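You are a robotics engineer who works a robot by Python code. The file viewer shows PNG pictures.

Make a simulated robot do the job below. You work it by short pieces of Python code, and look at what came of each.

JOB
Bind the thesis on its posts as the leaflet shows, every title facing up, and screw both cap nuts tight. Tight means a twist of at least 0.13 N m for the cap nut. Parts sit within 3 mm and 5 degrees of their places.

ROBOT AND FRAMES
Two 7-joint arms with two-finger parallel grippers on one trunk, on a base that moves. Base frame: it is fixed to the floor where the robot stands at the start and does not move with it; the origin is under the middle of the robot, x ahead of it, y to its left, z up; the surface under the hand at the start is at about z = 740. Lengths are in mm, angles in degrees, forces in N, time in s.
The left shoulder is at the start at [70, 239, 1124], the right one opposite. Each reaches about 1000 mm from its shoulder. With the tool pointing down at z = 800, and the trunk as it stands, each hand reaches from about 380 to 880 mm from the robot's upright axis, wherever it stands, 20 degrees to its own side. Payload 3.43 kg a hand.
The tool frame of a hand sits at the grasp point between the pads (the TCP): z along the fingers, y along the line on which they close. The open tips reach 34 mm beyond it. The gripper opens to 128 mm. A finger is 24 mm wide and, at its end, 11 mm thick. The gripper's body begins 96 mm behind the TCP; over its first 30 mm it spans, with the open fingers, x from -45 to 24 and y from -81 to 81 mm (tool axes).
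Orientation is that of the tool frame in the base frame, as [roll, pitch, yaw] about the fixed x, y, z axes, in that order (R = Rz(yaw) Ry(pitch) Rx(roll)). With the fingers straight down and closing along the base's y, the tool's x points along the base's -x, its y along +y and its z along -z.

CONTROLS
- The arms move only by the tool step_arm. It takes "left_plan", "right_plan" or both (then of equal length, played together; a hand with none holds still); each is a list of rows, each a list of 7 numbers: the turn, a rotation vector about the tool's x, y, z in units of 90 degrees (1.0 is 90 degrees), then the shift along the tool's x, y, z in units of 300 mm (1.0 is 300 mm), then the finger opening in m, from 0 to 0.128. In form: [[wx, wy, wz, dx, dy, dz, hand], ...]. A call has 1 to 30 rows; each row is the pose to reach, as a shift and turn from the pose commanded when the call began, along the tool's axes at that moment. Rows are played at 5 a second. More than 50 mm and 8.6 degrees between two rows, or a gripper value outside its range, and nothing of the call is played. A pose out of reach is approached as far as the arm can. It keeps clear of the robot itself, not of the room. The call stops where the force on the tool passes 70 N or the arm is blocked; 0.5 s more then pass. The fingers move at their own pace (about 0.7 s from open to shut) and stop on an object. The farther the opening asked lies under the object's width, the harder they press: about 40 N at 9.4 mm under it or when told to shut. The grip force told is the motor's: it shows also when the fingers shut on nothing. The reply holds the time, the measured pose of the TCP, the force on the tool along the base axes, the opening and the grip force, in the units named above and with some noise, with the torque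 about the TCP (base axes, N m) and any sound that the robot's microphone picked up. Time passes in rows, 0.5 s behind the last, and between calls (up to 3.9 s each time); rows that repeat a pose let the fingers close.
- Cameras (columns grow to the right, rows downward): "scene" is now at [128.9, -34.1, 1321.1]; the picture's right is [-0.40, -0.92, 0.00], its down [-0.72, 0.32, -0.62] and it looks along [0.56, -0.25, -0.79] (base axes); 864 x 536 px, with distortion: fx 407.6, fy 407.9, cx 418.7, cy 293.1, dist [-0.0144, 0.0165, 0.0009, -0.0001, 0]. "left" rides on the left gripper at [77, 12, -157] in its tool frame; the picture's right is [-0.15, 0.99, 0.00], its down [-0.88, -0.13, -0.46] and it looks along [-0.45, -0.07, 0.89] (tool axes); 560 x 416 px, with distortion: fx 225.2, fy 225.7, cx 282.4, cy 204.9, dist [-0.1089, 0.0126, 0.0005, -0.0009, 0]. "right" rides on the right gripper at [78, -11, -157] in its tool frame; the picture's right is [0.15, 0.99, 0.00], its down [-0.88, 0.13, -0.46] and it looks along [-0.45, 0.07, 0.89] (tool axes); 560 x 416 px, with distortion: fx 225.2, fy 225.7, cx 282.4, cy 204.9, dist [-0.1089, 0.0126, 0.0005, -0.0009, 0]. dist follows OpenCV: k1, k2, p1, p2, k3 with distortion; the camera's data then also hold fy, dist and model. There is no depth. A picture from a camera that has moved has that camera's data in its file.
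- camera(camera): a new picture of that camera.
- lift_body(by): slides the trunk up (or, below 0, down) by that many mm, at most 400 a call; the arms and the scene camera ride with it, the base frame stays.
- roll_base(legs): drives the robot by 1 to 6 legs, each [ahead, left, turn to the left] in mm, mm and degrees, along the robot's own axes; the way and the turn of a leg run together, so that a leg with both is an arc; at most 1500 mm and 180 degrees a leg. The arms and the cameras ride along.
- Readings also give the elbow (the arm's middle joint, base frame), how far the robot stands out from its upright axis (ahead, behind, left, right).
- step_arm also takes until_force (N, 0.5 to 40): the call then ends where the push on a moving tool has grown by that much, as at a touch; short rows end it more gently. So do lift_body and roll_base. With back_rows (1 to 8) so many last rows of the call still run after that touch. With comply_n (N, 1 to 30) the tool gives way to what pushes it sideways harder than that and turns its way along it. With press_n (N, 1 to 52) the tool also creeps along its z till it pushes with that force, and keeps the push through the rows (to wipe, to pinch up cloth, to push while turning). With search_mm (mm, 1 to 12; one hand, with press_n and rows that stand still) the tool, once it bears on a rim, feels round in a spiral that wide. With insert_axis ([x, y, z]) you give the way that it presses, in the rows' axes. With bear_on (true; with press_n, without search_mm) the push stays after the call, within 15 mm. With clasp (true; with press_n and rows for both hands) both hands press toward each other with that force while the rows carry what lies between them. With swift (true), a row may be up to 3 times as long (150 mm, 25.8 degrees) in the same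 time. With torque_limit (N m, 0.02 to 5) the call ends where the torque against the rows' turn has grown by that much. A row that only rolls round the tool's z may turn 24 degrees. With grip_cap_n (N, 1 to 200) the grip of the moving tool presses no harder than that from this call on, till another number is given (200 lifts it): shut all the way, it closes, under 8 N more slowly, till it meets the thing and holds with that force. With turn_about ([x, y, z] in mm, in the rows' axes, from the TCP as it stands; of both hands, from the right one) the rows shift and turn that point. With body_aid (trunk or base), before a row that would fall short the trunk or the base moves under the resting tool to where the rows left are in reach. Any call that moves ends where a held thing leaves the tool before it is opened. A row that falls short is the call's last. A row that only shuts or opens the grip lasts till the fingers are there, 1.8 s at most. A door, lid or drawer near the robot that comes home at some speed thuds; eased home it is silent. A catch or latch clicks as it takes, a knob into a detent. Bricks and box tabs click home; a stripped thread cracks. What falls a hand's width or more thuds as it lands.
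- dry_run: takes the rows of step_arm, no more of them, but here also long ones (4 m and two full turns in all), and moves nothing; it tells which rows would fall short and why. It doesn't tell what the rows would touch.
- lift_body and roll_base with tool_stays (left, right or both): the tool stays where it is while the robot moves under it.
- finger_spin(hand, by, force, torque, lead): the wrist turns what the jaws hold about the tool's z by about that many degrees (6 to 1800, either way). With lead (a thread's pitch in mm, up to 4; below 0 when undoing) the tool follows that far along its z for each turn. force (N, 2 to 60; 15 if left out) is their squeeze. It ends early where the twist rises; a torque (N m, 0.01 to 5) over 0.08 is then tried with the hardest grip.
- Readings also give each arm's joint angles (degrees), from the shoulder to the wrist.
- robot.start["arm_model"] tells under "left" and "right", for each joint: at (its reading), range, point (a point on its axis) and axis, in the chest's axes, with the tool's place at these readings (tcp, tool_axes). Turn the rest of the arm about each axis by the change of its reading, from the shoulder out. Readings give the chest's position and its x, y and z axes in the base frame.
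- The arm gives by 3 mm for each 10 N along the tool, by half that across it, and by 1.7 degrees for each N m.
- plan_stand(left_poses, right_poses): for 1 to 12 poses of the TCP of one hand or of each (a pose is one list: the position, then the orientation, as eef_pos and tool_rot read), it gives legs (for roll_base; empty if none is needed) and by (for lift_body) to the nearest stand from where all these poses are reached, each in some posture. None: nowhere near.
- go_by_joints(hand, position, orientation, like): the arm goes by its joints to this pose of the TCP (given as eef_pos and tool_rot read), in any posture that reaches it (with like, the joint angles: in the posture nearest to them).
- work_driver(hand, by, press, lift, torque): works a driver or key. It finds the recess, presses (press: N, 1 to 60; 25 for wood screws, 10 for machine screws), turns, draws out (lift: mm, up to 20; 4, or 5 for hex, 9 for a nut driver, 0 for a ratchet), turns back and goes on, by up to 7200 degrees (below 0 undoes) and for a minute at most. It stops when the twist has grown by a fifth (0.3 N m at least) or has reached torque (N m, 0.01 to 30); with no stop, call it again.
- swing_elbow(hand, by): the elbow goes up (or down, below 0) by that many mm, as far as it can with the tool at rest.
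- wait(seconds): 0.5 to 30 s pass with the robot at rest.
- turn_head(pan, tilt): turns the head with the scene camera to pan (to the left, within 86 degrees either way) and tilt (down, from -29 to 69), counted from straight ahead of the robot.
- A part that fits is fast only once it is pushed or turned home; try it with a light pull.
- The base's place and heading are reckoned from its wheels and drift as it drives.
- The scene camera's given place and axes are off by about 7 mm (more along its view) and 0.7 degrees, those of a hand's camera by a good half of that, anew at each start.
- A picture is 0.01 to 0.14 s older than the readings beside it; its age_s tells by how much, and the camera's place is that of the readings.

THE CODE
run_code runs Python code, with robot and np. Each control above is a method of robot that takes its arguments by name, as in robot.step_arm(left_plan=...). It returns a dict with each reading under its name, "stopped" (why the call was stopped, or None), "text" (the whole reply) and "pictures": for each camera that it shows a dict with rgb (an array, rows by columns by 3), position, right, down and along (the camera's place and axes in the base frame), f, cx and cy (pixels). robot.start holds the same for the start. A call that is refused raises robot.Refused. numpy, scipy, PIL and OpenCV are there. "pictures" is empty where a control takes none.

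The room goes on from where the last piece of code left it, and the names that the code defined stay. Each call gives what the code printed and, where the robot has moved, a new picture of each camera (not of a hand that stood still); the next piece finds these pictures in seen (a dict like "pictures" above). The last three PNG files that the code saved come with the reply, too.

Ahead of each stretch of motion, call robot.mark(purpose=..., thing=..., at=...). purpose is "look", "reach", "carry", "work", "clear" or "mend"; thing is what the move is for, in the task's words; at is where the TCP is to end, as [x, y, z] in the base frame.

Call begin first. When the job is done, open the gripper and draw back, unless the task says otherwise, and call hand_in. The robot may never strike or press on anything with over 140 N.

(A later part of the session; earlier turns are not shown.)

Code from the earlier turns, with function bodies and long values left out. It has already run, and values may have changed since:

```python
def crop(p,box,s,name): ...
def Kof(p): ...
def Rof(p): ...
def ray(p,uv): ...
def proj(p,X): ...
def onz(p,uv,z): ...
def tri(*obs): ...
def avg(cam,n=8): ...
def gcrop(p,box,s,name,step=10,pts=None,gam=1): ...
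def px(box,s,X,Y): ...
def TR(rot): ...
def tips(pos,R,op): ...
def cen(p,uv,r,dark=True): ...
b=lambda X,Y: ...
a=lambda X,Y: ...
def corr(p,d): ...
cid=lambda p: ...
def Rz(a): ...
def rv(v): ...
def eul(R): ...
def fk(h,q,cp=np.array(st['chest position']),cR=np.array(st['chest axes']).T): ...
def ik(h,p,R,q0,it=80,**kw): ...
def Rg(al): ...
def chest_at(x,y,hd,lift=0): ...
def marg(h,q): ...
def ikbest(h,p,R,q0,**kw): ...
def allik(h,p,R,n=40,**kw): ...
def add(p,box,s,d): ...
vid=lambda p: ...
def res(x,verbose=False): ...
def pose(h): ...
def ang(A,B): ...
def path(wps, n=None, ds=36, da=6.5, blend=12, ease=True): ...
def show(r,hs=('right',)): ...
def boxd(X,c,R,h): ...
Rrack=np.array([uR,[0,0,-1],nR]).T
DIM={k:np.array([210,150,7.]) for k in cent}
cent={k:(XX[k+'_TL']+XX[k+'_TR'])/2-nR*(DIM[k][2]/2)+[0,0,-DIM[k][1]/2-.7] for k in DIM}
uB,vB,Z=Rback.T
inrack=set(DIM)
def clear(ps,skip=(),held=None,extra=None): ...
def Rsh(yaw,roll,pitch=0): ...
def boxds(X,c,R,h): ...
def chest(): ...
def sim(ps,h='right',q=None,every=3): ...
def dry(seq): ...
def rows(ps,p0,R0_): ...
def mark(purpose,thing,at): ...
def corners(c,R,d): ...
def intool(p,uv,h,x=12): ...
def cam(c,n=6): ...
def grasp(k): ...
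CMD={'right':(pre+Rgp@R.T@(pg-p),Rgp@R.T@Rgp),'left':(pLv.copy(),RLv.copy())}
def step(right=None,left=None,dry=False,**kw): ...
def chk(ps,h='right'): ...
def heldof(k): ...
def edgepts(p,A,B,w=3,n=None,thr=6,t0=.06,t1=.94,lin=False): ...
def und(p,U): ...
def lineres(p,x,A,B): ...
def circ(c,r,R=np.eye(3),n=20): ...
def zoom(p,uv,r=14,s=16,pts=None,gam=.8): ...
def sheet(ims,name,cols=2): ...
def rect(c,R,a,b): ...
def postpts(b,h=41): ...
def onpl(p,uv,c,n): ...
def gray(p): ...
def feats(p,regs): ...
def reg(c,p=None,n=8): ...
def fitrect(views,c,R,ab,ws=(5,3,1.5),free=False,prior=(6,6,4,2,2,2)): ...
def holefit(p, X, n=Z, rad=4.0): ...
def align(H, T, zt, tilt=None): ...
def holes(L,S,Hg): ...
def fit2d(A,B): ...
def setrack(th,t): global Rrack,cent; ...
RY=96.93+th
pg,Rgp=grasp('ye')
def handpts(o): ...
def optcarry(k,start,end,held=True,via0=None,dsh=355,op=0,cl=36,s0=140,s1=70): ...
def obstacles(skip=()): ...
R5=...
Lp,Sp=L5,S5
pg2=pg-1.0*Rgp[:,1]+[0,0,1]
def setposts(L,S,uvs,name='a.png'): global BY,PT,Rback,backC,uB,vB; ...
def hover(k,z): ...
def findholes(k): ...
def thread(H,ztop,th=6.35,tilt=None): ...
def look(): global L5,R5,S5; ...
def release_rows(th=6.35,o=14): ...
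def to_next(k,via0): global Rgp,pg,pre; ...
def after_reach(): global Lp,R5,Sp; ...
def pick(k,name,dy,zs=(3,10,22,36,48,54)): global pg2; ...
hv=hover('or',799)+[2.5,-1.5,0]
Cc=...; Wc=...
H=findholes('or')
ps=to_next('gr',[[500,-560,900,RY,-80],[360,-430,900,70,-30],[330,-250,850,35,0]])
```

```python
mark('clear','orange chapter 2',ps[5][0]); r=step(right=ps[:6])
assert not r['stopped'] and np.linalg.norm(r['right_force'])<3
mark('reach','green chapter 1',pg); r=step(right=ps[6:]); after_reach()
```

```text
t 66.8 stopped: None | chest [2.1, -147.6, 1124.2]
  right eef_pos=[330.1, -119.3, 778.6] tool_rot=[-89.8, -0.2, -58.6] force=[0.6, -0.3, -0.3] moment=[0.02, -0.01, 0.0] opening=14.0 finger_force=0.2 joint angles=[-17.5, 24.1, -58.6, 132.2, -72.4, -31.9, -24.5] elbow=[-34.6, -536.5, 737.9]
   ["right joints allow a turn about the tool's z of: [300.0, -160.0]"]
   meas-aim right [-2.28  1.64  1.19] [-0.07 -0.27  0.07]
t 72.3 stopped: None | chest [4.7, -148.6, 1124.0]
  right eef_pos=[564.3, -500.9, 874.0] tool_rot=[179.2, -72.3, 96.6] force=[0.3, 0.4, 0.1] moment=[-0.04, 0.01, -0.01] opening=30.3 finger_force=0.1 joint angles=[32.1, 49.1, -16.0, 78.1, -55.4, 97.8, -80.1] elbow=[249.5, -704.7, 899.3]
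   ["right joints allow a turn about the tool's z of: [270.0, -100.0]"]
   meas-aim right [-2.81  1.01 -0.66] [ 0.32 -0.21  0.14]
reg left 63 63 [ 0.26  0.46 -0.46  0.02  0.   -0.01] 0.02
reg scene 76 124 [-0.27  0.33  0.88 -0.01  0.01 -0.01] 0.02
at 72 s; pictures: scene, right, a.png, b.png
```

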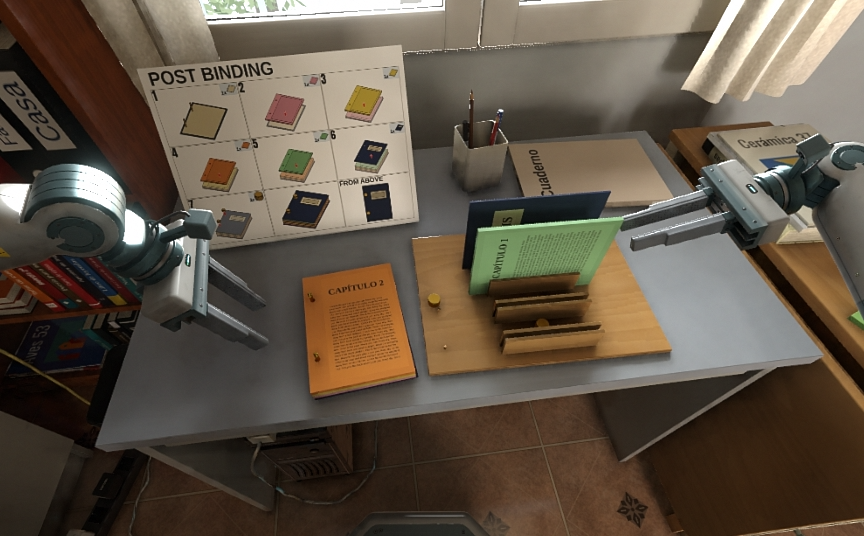

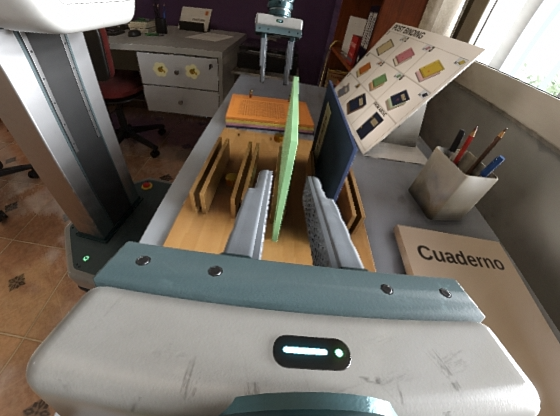

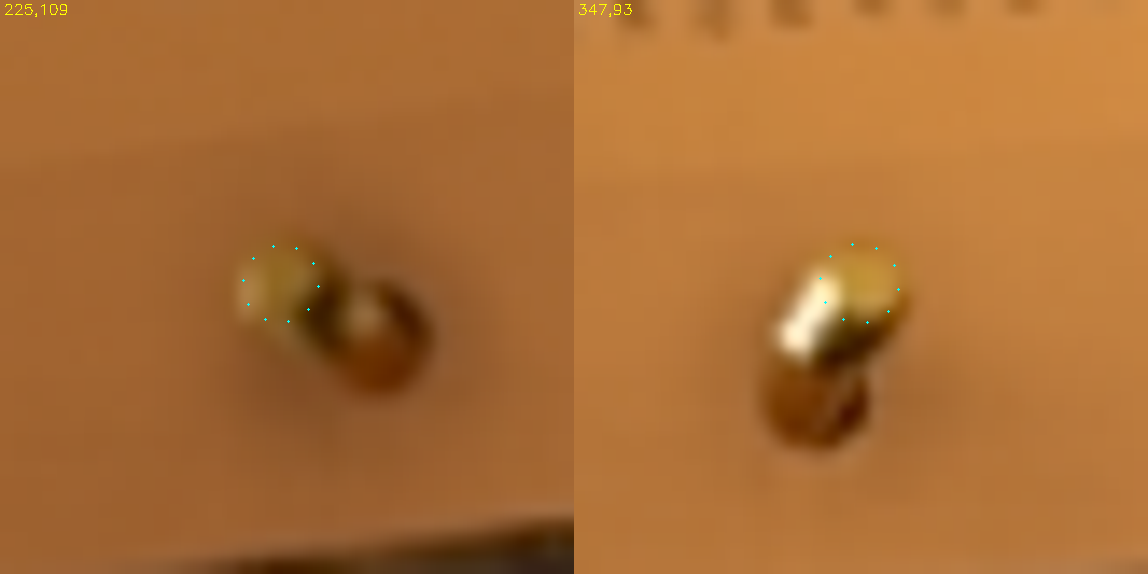

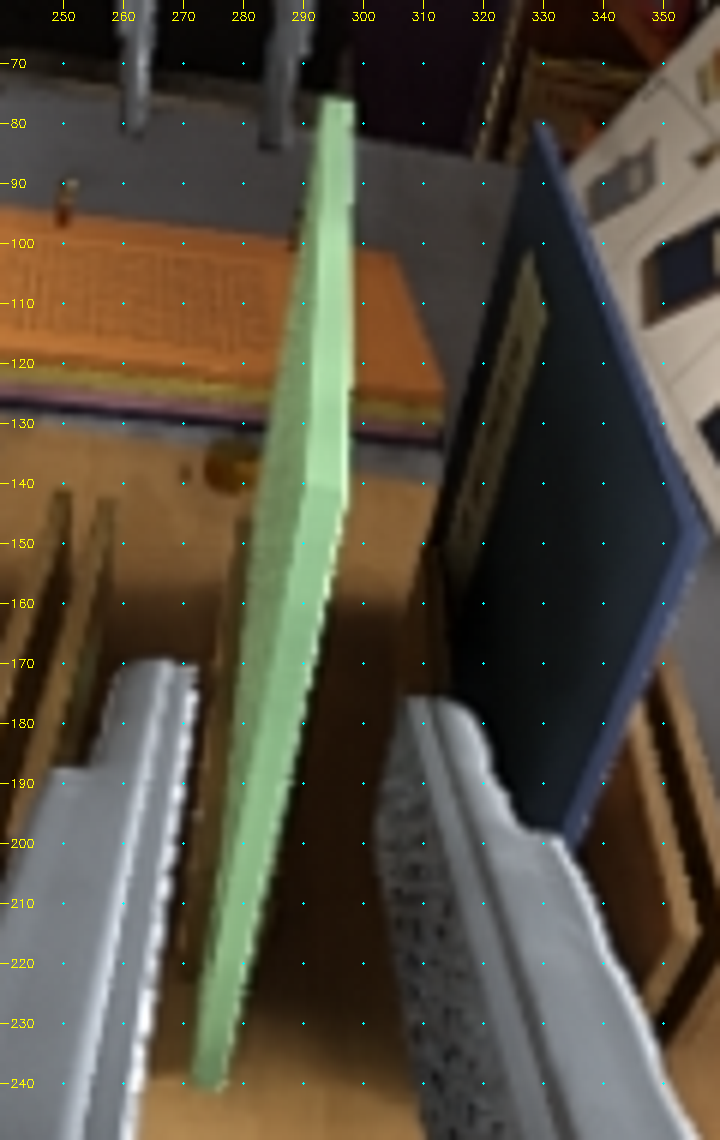

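```python
pick('gr','green chapter 1',-.3,zs=(3,10,22,38,54,64))
hv=hover('gr',803)+[3.9,-1.3,0]
Wc,Cc=optcarry('gr',np.r_[CMD['right'][0],RY,-90],np.r_[hv,BY,-2.5],cl=42,dsh=345,s0=160,s1=90,via0=[[470,-430,950,95,-70],[340,-340,900,80,-20],[350,-200,840,30,-3]]); print(Cc[::3])
ps=path(Wc,n=23,blend=0)
print(chk(ps),clear(ps,('gr',),heldof('gr'))); step(right=ps,dry=True); q=sim(ps)
```

```text
t 74.0 stopped: None | chest [4.7, -148.6, 1124.0]
  right eef_pos=[559.7, -450.3, 857.4] tool_rot=[179.7, -72.2, 96.2] force=[-0.5, -0.8, -0.6] moment=[0.0, 0.02, -0.03] opening=6.3 finger_force=40.1 joint angles=[29.4, 46.8, -17.0, 84.5, -57.4, 92.1, -77.3] elbow=[245.6, -695.3, 876.2]
   ["right joints allow a turn about the tool's z of: [270.0, -100.0]"]
   meas-aim right [-2.2   2.43 -1.19] [ 0.21 -0.07  0.22]
t 75.8 stopped: None | chest [4.9, -148.6, 1123.9]
  right eef_pos=[560.6, -451.4, 922.2] tool_rot=[179.6, -71.9, 96.1] force=[-0.1, -0.9, -1.3] moment=[-0.2, -0.04, -0.03] opening=6.3 finger_force=39.5 joint angles=[33.5, 49.0, -16.3, 88.5, -54.8, 92.1, -70.1] elbow=[256.3, -703.9, 903.9]
   ["right joints allow a turn about the tool's z of: [270.0, -110.0]"]
   meas-aim right [-1.3   1.33 -0.39] [-0.09 -0.13  0.02]
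len 479.0 {'bl': 37.0, 'table': 35.0, 'rack': 34.0, 'leaflet': 100.0, 'cup': 193.0, 'board': 40.0, 'side': 162.0, 'posts': 15.0, 'lf': 42.0, 'lb': 120.0, 'lc': 156.0} 342.0
[[ 561.9  -452.73  922.59   95.7   -90.  ]
 [ 515.22 -421.39  929.52   87.27  -74.52]
 [ 465.07 -392.62  921.68   78.99  -58.03]
 [ 418.32 -363.08  904.45   71.39  -41.88]
 [ 380.15 -330.48  882.41   64.58  -27.2 ]
 [ 354.09 -293.57  859.32   58.18  -14.95]
 [ 342.04 -252.12  838.11   51.36   -5.88]
 [ 344.21 -206.99  820.92   42.85   -0.57]
 [ 359.18 -160.03  809.05   30.9     0.62]
 [ 383.87 -114.18  803.     13.31   -2.5 ]]
(23, np.float64(30.8), np.float64(6.4)) {'bl': 45, 'table': 35, 'rack': 55, 'leaflet': 259, 'cup': 199, 'board': 43, 'side': 164, 's_bl': 53, 's_table': 55, 's_rack': 32, 's_leaflet': 96, 's_cup': 198, 's_board': 52, 's_side': 322, 's_left': 41}
dry: every row is in reach
0 [ 556. -449.  924.] [ 33.  49. -16.  89. -54.  91. -68.] 0.1 [ 254. -705.  902.]
3 [ 509. -418.  929.] [ 24.  55. -15. 104. -52.  78. -48.] 0.0 [ 203. -732.  907.]
6 [ 457. -388.  919.] [ 12.  61. -13. 116. -50.  64. -32.] 0.0 [ 148. -756.  919.]
9 [ 407. -355.  899.] [ -1.  64. -12. 126. -48.  49. -20.] 0.0 [  99. -768.  929.]
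12 [ 365. -312.  870.] [-11.  63. -17. 134. -50.  33. -10.] 0.0 [  62. -763.  917.]
15 [ 342. -245.  835.] [-11.  56. -34. 138. -61.  12.   1.] 0.1 [  49. -732.  870.]
18 [ 357. -165.  810.] [  9.  46. -72. 138. -60. -29.  -9.] 0.0 [ 129. -675.  812.]
21 [ 381. -119.  803.] [  6.  30. -75. 135. -60. -50. -24.] 0.0 [ 122. -574.  741.]
22 [ 384. -114.  803.] [  6.  28. -75. 134. -61. -52. -26.] 0.0 [ 119. -561.  735.]
at 76 s; pictures: scene, right, a.png
```

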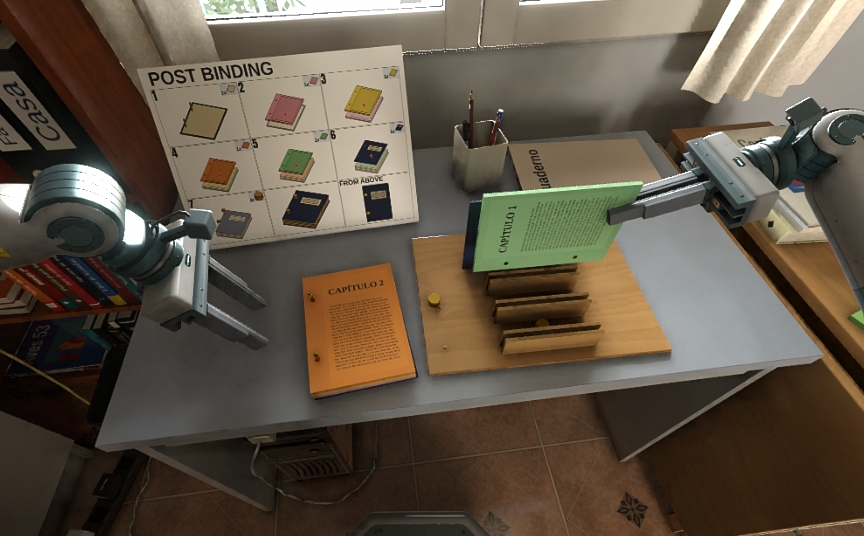

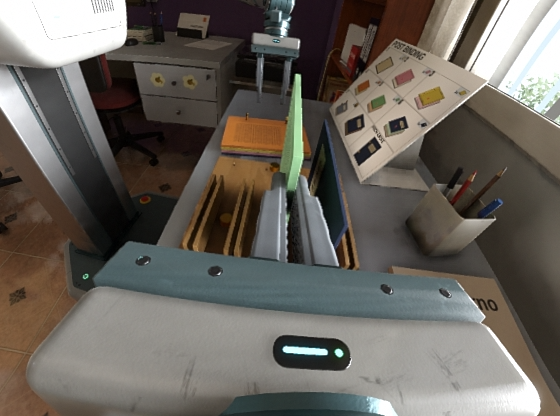

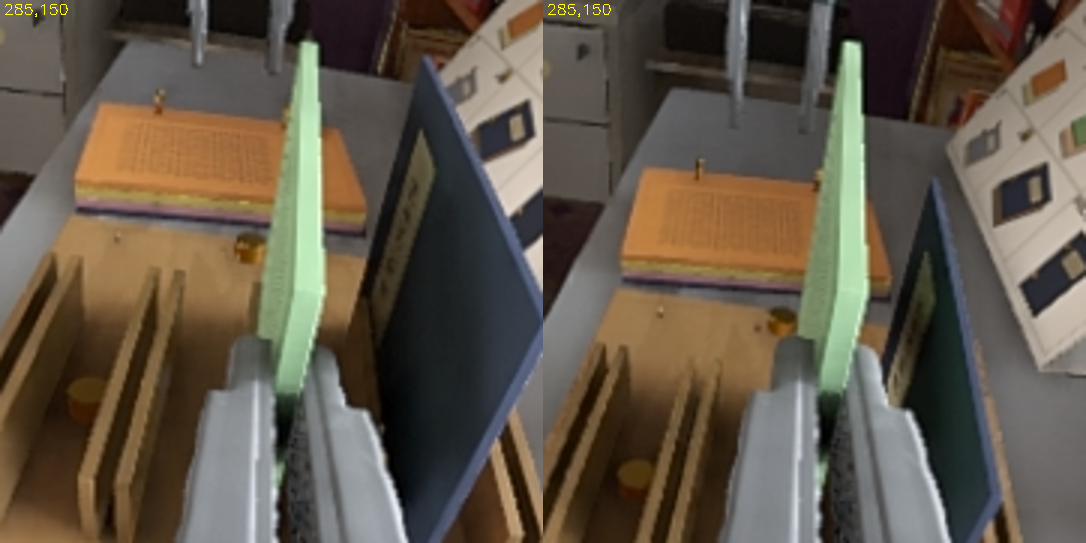

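```python
Rnut_a=cam('right')
r=step(right=ps); inrack.discard('gr'); H=findholes('gr')
```

```text
t 81.8 stopped: None | chest [2.9, -147.2, 1123.8]
  right eef_pos=[381.8, -112.5, 804.1] tool_rot=[-91.0, -2.3, -58.5] force=[-0.3, 0.8, -1.7] moment=[-0.13, 0.16, 0.01] opening=6.3 finger_force=39.8 joint angles=[2.5, 27.1, -71.4, 134.5, -60.0, -48.9, -28.5] elbow=[97.5, -553.6, 727.7]
   ["right joints allow a turn about the tool's z of: [250.0, -180.0]"]
   meas-aim right [-2.07  1.68  1.1 ] [-0.05  0.23  0.16]
reg left 63 63 [ 0.19  1.5  -0.04  0.09  0.01 -0.  ] 0.03
reg scene 72 124 [-1.93  1.6   0.52  0.05  0.07 -0.05] 0.03
hole [515.22  20.12 800.89] [0.6, 0.6]
hole [408.48  -6.   801.74] [0.5, 0.5]
hole-post (u,v,z) [[-0.51 -0.31 18.09]
 [-0.11 -1.15 18.94]] in hand [[160.67  97.89   1.73]
 [ 50.77  97.36   2.09]]
at 82 s; pictures: scene, right, a.png
```

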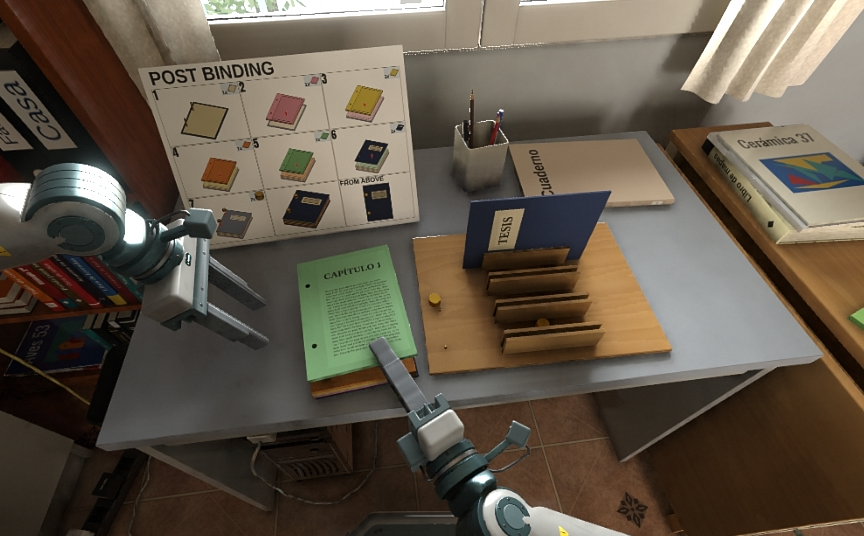

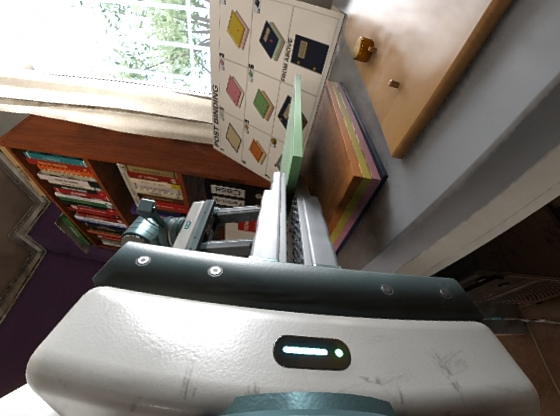

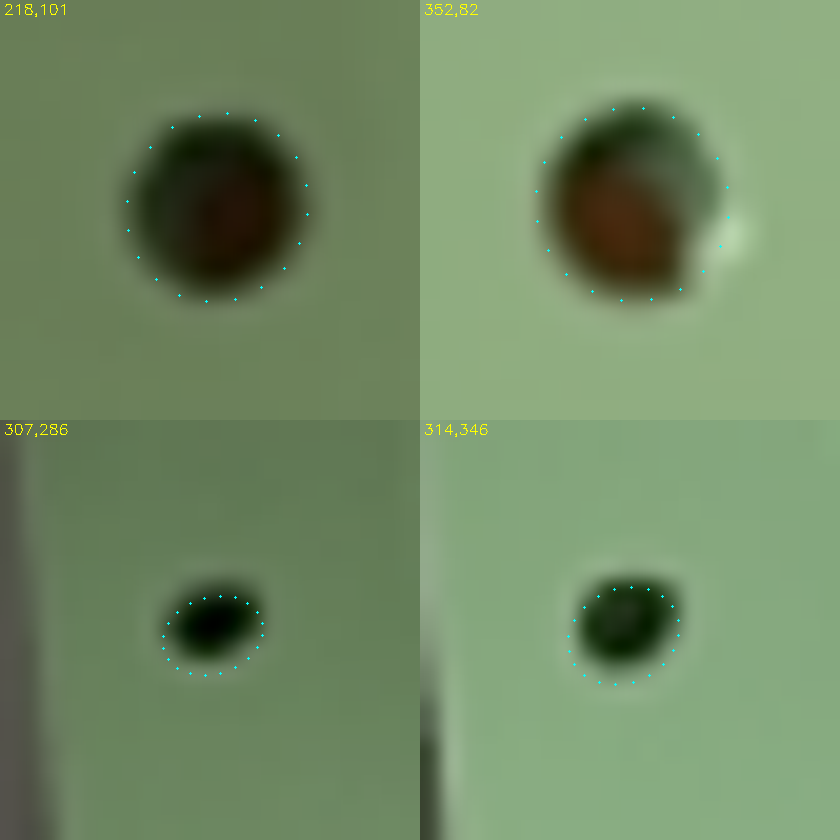

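```python
r=thread(H,779.3)
ps=to_next('bl',[[550,-560,900,RY,-80],[380,-430,900,70,-30],[330,-250,850,35,0]])
```

```text
shift [ 0.08  0.98 -9.56] yaw -0.44 far-up -0.44 span 109.89
{'bl': 218, 'table': 24, 'rack': 107, 'leaflet': 256, 'cup': 358, 'board': 39, 'side': 499}
t 83.7 stopped: None | chest [2.8, -147.1, 1123.9]
  right eef_pos=[382.1, -110.9, 783.0] tool_rot=[-90.6, -2.3, -58.9] force=[0.5, 0.3, 0.3] moment=[0.09, 0.11, 0.02] opening=6.3 finger_force=40.2 joint angles=[0.7, 27.0, -70.7, 131.0, -64.6, -46.4, -24.2] elbow=[85.9, -554.4, 728.1]
   ["right joints allow a turn about the tool's z of: [280.0, -180.0]"]
   meas-aim right [-0.94  1.7   2.01] [ 0.16 -0.11  0.22]
reg left 63 63 [ 0.19  1.65 -0.07  0.1   0.01 -0.  ] 0.02
reg scene 80 124 [-2.    1.68  0.44  0.05  0.07 -0.05] 0.03
len 545.0 {'bl': 21.0, 'table': 39.0, 'rack': 50.0, 'leaflet': 322.0, 'cup': 159.0, 'board': 39.0, 'side': 96.0, 'posts': 116.0, 'lf': 182.0, 'lb': 204.0, 'lc': 215.0} 336.0
[[ 622.38 -498.72  875.64   95.7   -90.  ]
 [ 570.93 -514.36  874.39   85.25  -77.4 ]
 [ 516.51 -496.04  876.24   75.46  -64.9 ]
 [ 464.32 -455.44  875.6    67.22  -52.1 ]
 [ 418.22 -402.16  869.28   60.73  -39.03]
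 [ 380.73 -343.75  856.48   55.52  -26.13]
 [ 353.09 -285.69  838.81   50.49  -14.28]
 [ 335.18 -231.4   820.26   43.85   -4.77]
 [ 325.56 -182.23  807.23   33.16    0.71]
 [ 321.49 -137.48  808.51   15.31    0.  ]]
(29, np.float64(33.7), np.float64(6.5)) {'bl': 21, 'table': 20, 'rack': 50, 'leaflet': 256, 'cup': 159, 'board': 38, 'side': 96} {'bl': 25, 'table': 38, 'rack': 50, 'leaflet': 327, 'cup': 179, 'board': 39, 'side': 96}
dry: every row is in reach
0 [ 383. -113.  785.] [  1.  27. -70. 131. -63. -47. -24.] 0.1 [  89. -554.  731.]
3 [ 366. -115.  785.] [ -1.  28. -71. 132. -66. -47. -24.] 0.0 [  75. -557.  731.]
6 [ 328. -126.  793.] [ -5.  30. -73. 135. -71. -47. -23.] 0.0 [  46. -574.  740.]
9 [ 324. -171.  806.] [  1.  46. -71. 140. -67. -31.  -8.] 0.1 [  85. -673.  807.]
12 [ 340. -248.  826.] [   6.   65.  -61.  138. -110.   -9.   46.] 0.0 [ 107. -760.  919.]
15 [ 377. -337.  854.] [  47.   81.  -93.  133. -156.  -22.   90.] 0.0 [ 142. -802. 1055.]
18 [ 430. -417.  872.] [ 106.   79. -147.  119. -164.  -37.   89.] 8.3 [ 170. -803. 1126.]
21 [ 494. -481.  876.] [ 105.   71. -147.   99. -164.  -56.   77.] 26.6 [ 229. -783. 1142.]
24 [ 561. -513.  875.] [ 103.   59. -147.   79. -164.  -72.   65.] 16.7 [ 303. -744. 1151.]
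27 [ 616. -502.  875.] [  99.   49. -146.   64. -164.  -83.   53.] 0.0 [ 363. -697. 1146.]
28 [ 622. -499.  876.] [  98.   48. -146.   62. -164.  -84.   52.] 0.0 [ 370. -691. 1143.]
at 84 s; pictures: scene, right, a.png, b.png
```

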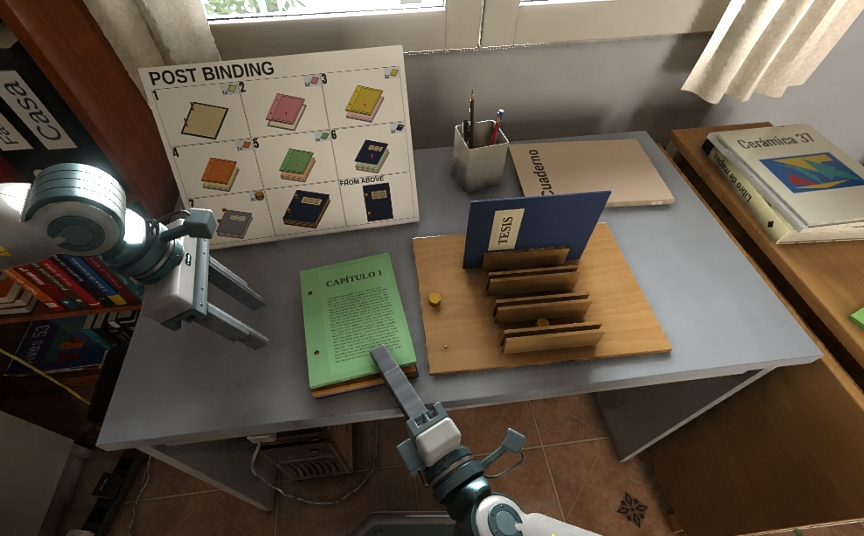

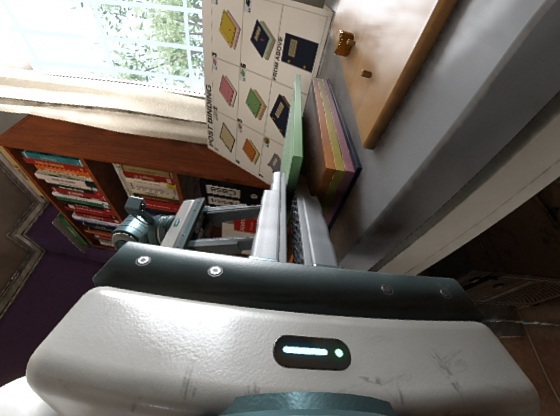

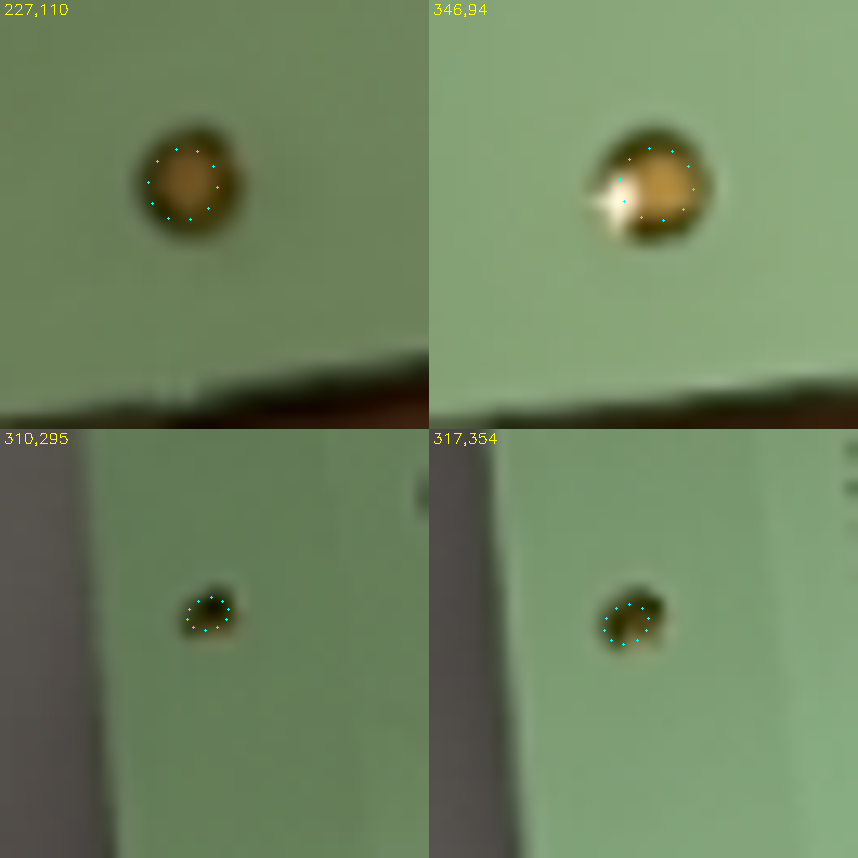

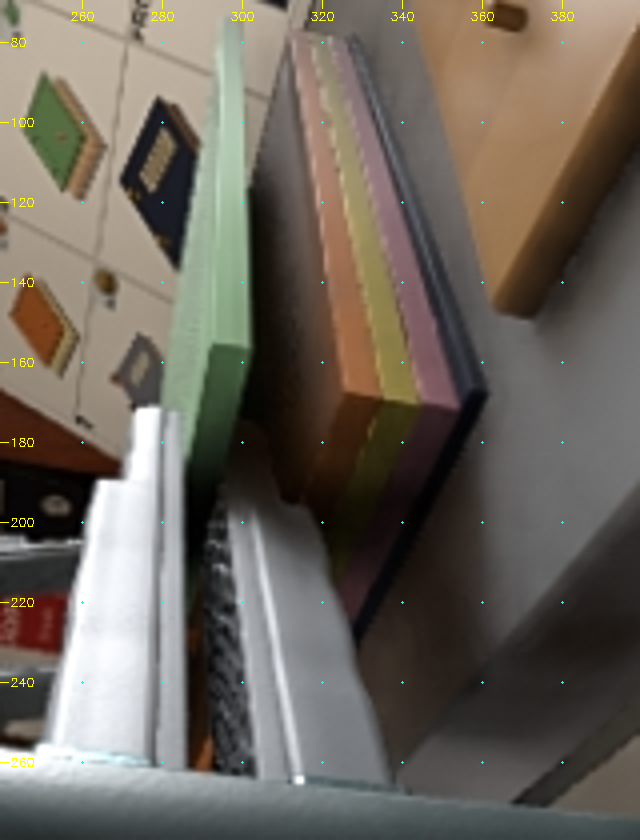

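```python
mark('clear','green chapter 1',ps[5][0]); r=step(right=ps[:2]); look()
```

```text
t 84.4 stopped: None | chest [2.9, -147.1, 1123.8]
  right eef_pos=[380.8, -111.2, 785.1] tool_rot=[-91.0, -2.3, -59.0] force=[0.2, 0.4, -1.5] moment=[-0.01, 0.08, 0.01] opening=14.5 finger_force=0.7 joint angles=[0.9, 27.0, -70.8, 131.5, -63.4, -47.0, -25.3] elbow=[88.1, -553.3, 725.2]
   ["right joints allow a turn about the tool's z of: [270.0, -180.0]"]
   meas-aim right [-1.25  1.53  0.59] [-0.05  0.23  0.1 ]
reg left 63 63 [-0.03  1.58  0.14  0.11  0.03  0.01] 0.03
reg scene 68 124 [-2.    1.63  0.57  0.05  0.07 -0.05] 0.03
at 84 s; pictures: scene, right, a.png, b.png
```

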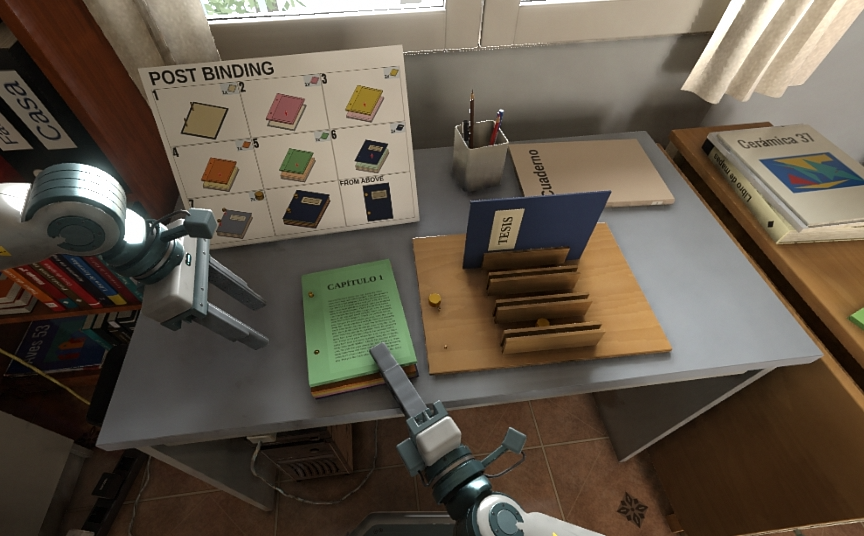

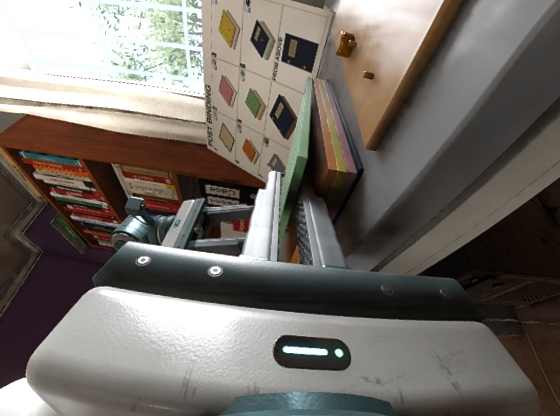

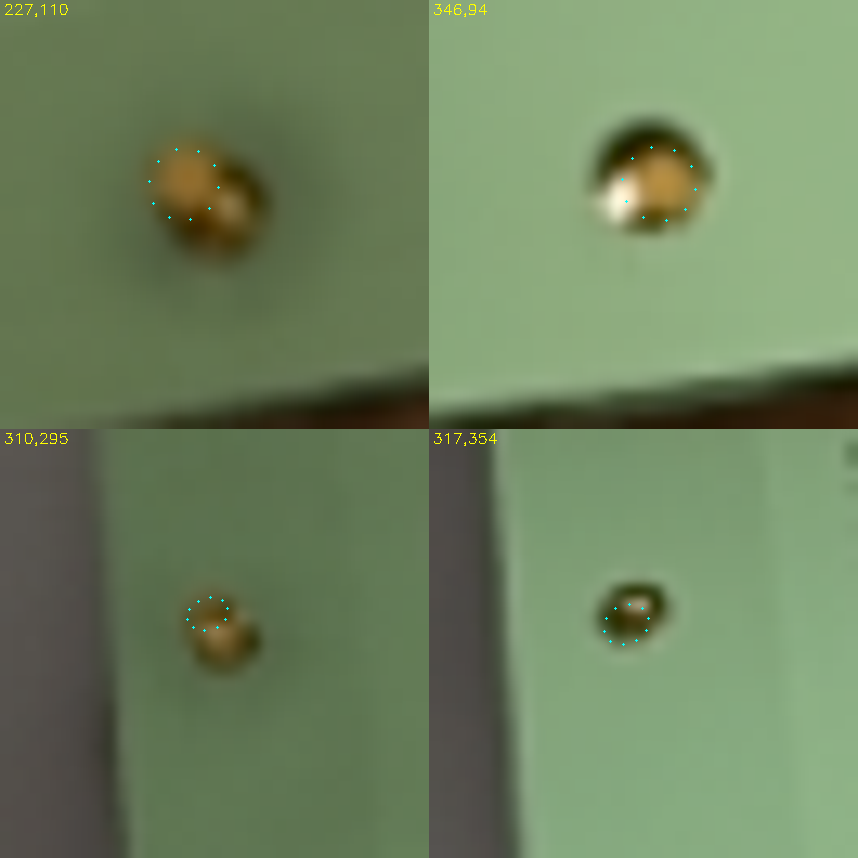

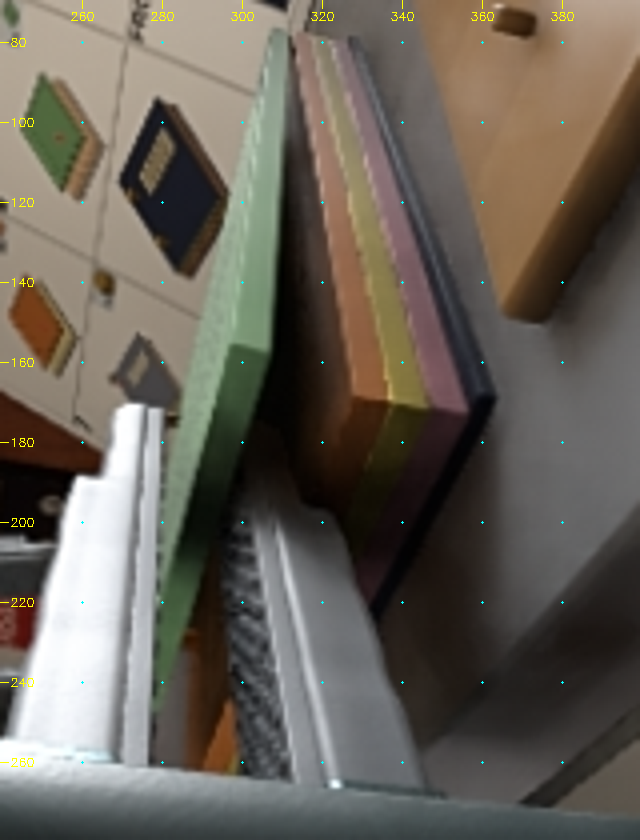

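```python
p,R=CMD['right']; d=-uB+.35*vB; d/=np.linalg.norm(d)
r=step(right=[(p+s*d,R,14) for s in (.5,1,1.6,2.4,3.5,5)]); look()
```

```text
t 85.9 stopped: None | chest [2.8, -147.2, 1123.8]
  right eef_pos=[377.5, -110.9, 785.4] tool_rot=[-91.0, -2.3, -59.0] force=[1.0, -0.2, -0.5] moment=[-0.03, 0.04, -0.01] opening=14.6 finger_force=0.2 joint angles=[0.3, 26.9, -71.0, 131.9, -64.1, -47.1, -25.6] elbow=[85.2, -550.3, 728.5]
   ["right joints allow a turn about the tool's z of: [280.0, -180.0]"]
   meas-aim right [0.43 1.31 0.89] [-0.05  0.23  0.1 ]
reg left 63 63 [ 0.13  1.67 -0.03  0.11  0.01  0.  ] 0.03
reg scene 76 124 [-1.99  1.66  0.48  0.05  0.07 -0.05] 0.03
at 86 s; pictures: scene, right, a.png, b.png
```

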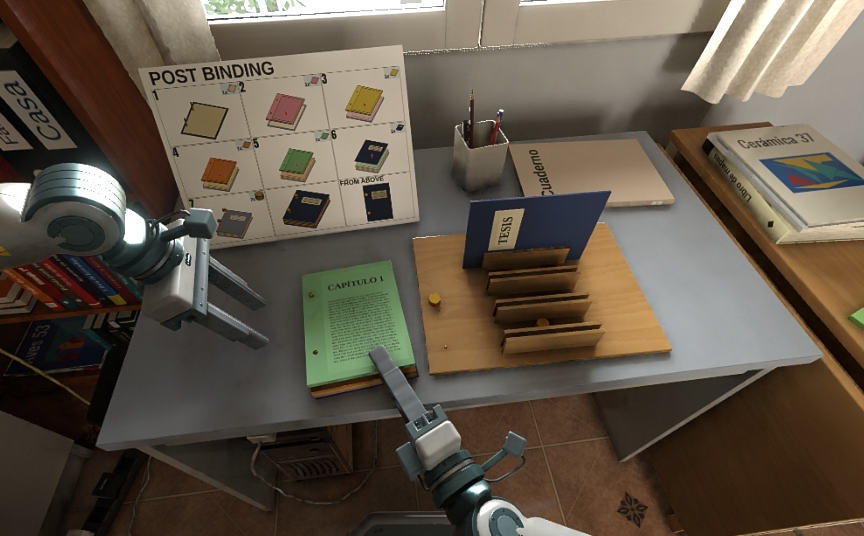

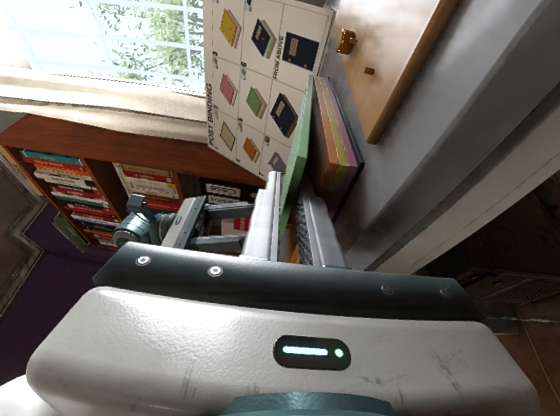

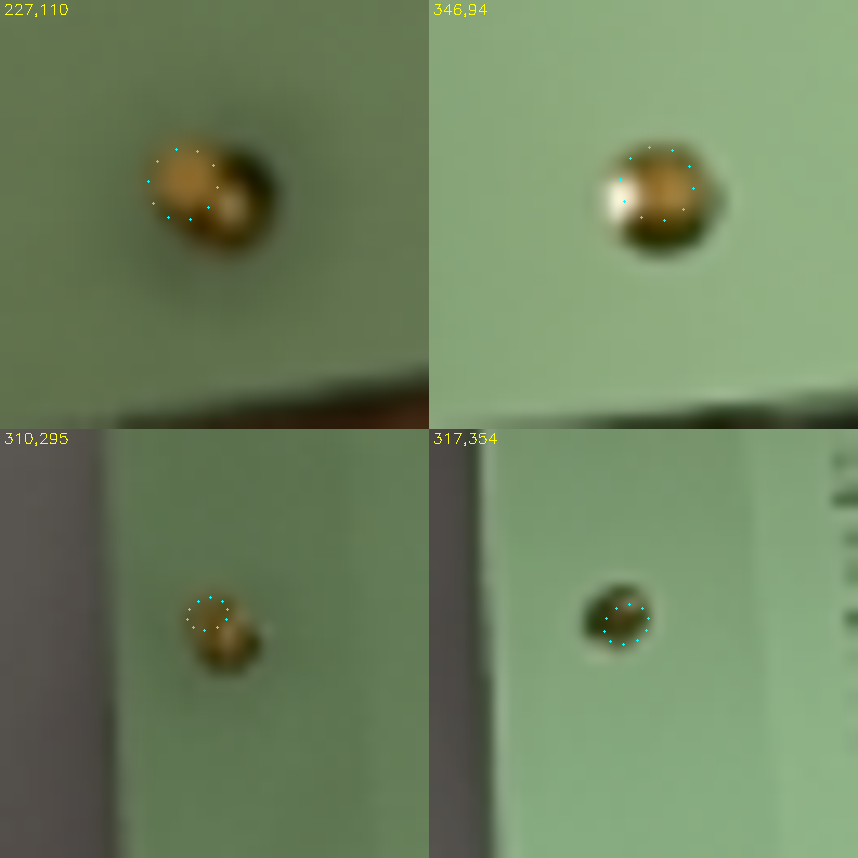

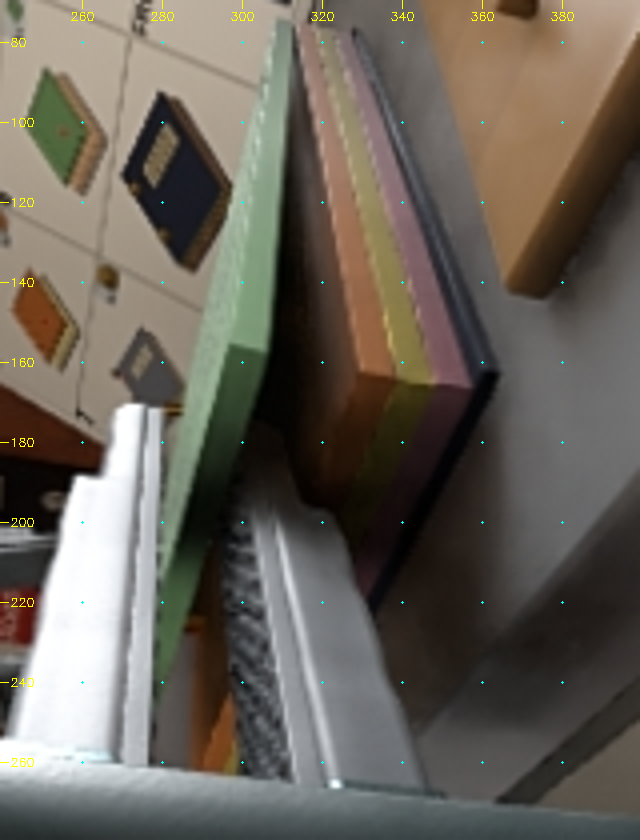

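```python
r=step(right=[(ps[2][0]-3*uB,ps[2][1],14)]+ps[3:6]); look()
pg,Rgp=grasp('bl'); pg=pg+[0,0,1]; pre=pg-52*Rgp[:,2]
# return along the carry path, shifted toward the cover's foot edge
dlt=pre-Wc[0][0]
for pw,bk in ((2.0,45),):
    Wb=[(w[0]+dlt*(1-i/27)**pw+np.array([0,-bk,25])*np.sin(np.pi*min(i/14,1)**.7),w[1],30) for i,w in enumerate(Wc[:22])]
    ps2=path([(*CMD['right'],14)]+Wb[::-1],n=24,blend=14)
    print(chk(ps2),clear(ps2),clear(ps2[3:-2])); step(right=ps2,dry=True); q=sim(ps2,every=2)
```

```text
t 87.4 stopped: None | chest [2.6, -147.2, 1124.3]
  right eef_pos=[328.6, -118.6, 785.7] tool_rot=[-90.9, -2.3, -59.0] force=[-0.2, -0.7, 0.0] moment=[0.01, 0.01, -0.04] opening=14.4 finger_force=0.1 joint angles=[-5.0, 28.5, -73.7, 134.0, -71.6, -47.8, -23.9] elbow=[47.2, -567.1, 732.7]
   ["right joints allow a turn about the tool's z of: [310.0, -160.0]"]
   meas-aim right [-2.89  0.88  1.19] [0.   0.15 0.11]
reg left 63 63 [ 0.02  1.39  0.07  0.07  0.02 -0.03] 0.03
reg scene 75 124 [-1.95  1.51 -0.12  0.06  0.07 -0.05] 0.03
(24, np.float64(32.2), np.float64(6.1)) {'bl': 19, 'table': 25, 'rack': 41, 'leaflet': 308, 'cup': 160, 'board': 36, 'side': 99} {'bl': 20, 'table': 32, 'rack': 41, 'leaflet': 312, 'cup': 178, 'board': 36, 'side': 117}
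dry: every row is in reach
0 [ 333. -126.  787.] [ -3.  31. -73. 134. -70. -46. -22.] 0.0 [  56. -579.  742.]
2 [ 338. -158.  799.] [  2.  42. -72. 138. -64. -36. -16.] 0.1 [  92. -650.  788.]
4 [ 345. -194.  813.] [  5.  53. -66. 139. -66. -19.  -0.] 0.0 [ 109. -710.  847.]
6 [ 347. -244.  829.] [-14.  51. -28. 136. -69.  17.   8.] 0.0 [  28. -711.  848.]
8 [ 363. -295.  847.] [-15.  55. -15. 133. -57.  33.  -2.] 0.0 [  34. -731.  873.]
10 [ 390. -344.  869.] [-11.  58.  -8. 127. -51.  46. -10.] 0.0 [  56. -746.  893.]
12 [ 423. -392.  891.] [ -4.  59.  -4. 120. -48.  58. -18.] 0.0 [  85. -753.  905.]
14 [ 460. -431.  908.] [  5.  59.  -5. 111. -47.  69. -27.] 0.0 [ 123. -751.  907.]
16 [ 499. -463.  917.] [ 16.  56.  -8. 101. -49.  80. -37.] 0.0 [ 168. -740.  905.]
18 [ 540. -487.  918.] [ 26.  53. -11.  89. -52.  90. -49.] 0.0 [ 216. -722.  903.]
20 [ 581. -502.  907.] [ 35.  48. -14.  77. -57.  99. -64.] 0.0 [ 265. -696.  904.]
22 [ 616. -501.  882.] [ 42.  42. -16.  64. -62. 104. -80.] 0.0 [ 307. -667.  906.]
23 [ 622. -499.  876.] [ 43.  41. -17.  62. -63. 105. -83.] 0.0 [ 315. -661.  907.]
at 87 s; pictures: scene, right, a.png, b.png
```

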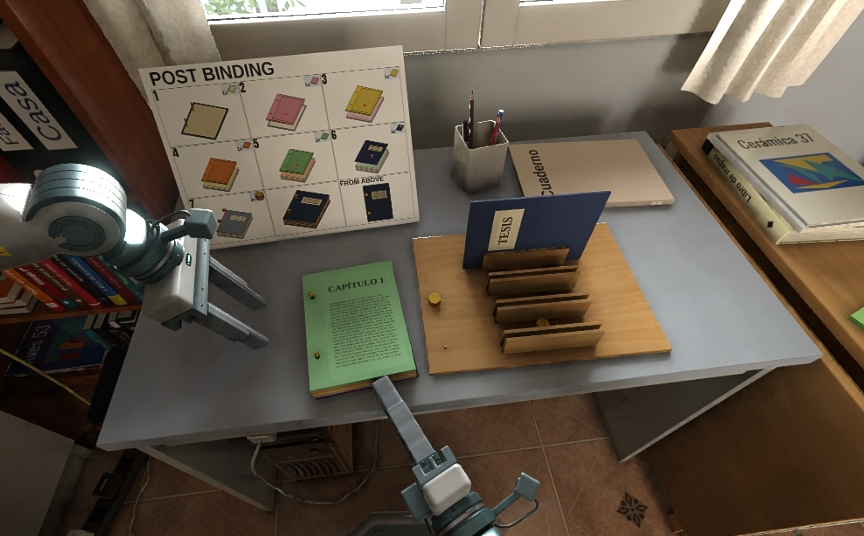

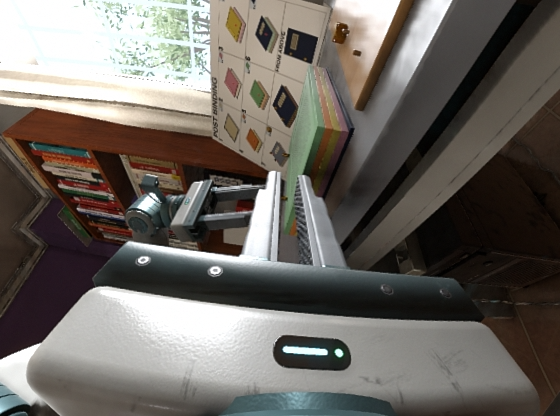

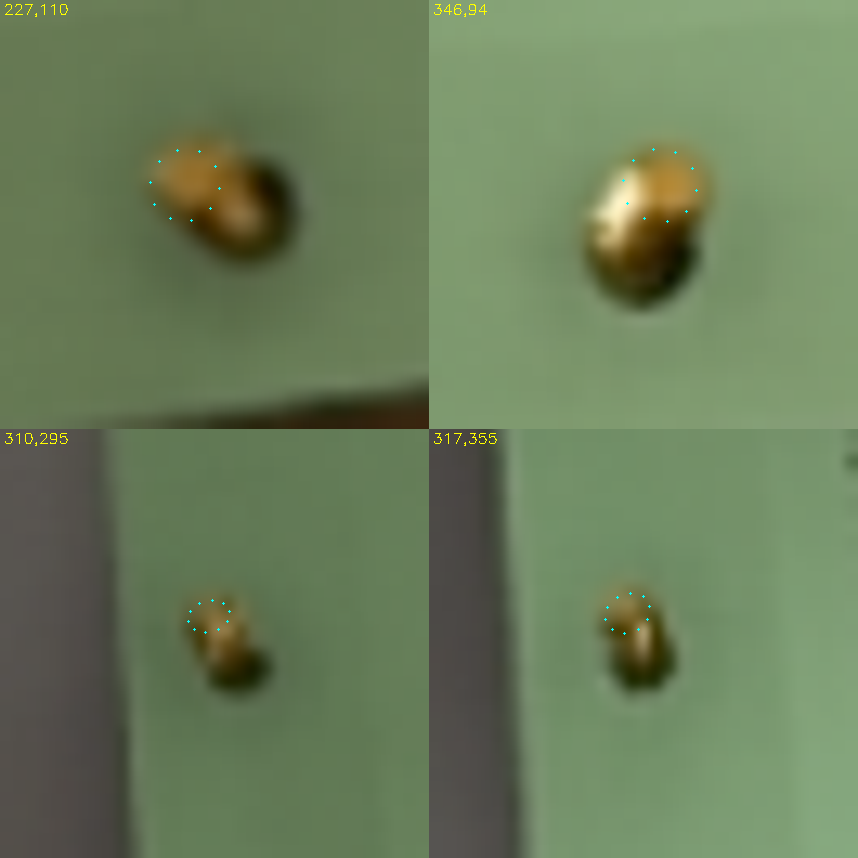

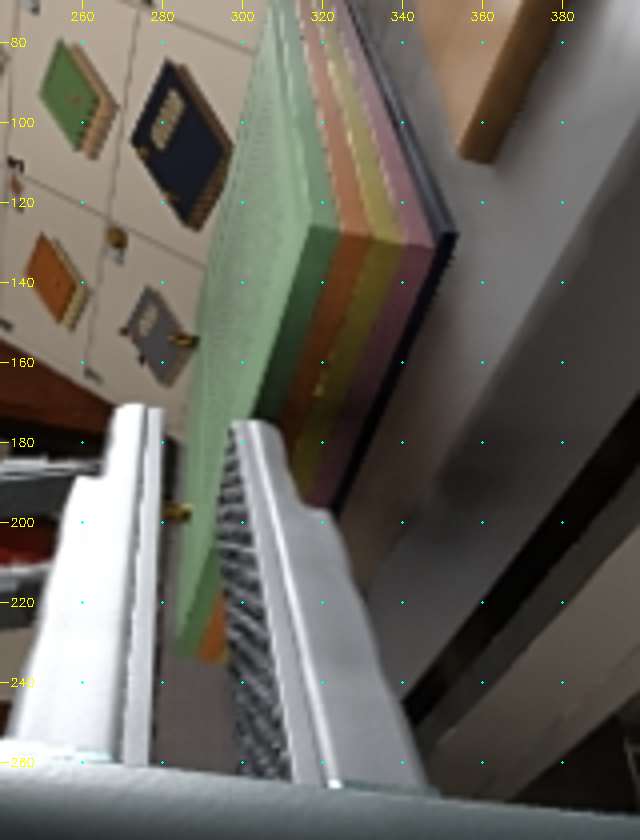

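```python
GV=65
pg=cent['bl']+Rrack@[-DIM['bl'][0]/2-1.5,-GV,0]+[0,0,1]; pre=pg-52*Rgp[:,2]
dlt=pre-Wc[0][0]
Wb=[(w[0]+dlt*(1-i/27)**2+np.array([0,-50,0])*np.sin(np.pi*min(i/14,1)**.7),w[1],30) for i,w in enumerate(Wc[:22])]
ps2=path([(*CMD['right'],14)]+Wb[::-1],n=24,blend=14)
print(chk(ps2),clear(ps2)); q=sim(ps2,every=4)
if step(right=ps2,dry=True) and q[5]>0:
    mark('reach','front cover',pg); r=step(right=ps2); after_reach()
    gcrop(R5,(240,60,360,270),6,'b.png',pts=proj(R5,corners(cent['bl']+pose('right')[0]-pre,Rrack,DIM['bl'])))
```

```text
(24, np.float64(32.1), np.float64(6.1)) {'bl': 21, 'table': 25, 'rack': 44, 'leaflet': 308, 'cup': 160, 'board': 37, 'side': 127}
0 [ 333. -126.  787.] [ -3.  31. -73. 134. -70. -46. -22.] 0.0 [  56. -579.  742.]
4 [ 345. -194.  814.] [  6.  53. -66. 139. -66. -19.  -1.] 0.0 [ 110. -710.  848.]
8 [ 363. -295.  853.] [-15.  56. -15. 134. -57.  33.  -1.] 0.0 [  37. -734.  877.]
12 [ 423. -395.  889.] [ -5.  59.  -4. 119. -47.  58. -19.] 0.0 [  84. -754.  905.]
16 [ 499. -467.  911.] [ 16.  56.  -7. 100. -49.  81. -38.] 0.0 [ 166. -740.  904.]
20 [ 581. -505.  915.] [ 36.  48. -13.  77. -57.  99. -64.] 0.0 [ 266. -698.  908.]
23 [ 622. -498.  907.] [ 44.  42. -16.  65. -62. 105. -79.] 0.0 [ 317. -666.  916.]
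dry: every row is in reach
t 93.0 stopped: None | chest [5.6, -149.9, 1125.3]
  right eef_pos=[622.1, -498.2, 909.0] tool_rot=[-179.6, -72.1, 95.4] force=[-1.0, -0.7, 0.6] moment=[0.01, 0.0, 0.0] opening=30.4 finger_force=0.1 joint angles=[43.7, 44.0, -18.3, 67.3, -59.4, 103.1, -78.3] elbow=[312.3, -676.6, 919.0]
   ["right joints allow a turn about the tool's z of: [270.0, -90.0]"]
   meas-aim right [-0.23  0.02  2.36] [0.09 0.13 0.08]
reg left 63 63 [ 0.44  0.42 -0.57  0.02 -0.02  0.  ] 0.03
reg scene 69 124 [-0.37  0.07  0.94 -0.02  0.01 -0.01] 0.03
at 93 s; pictures: scene, right, a.png, b.png
```

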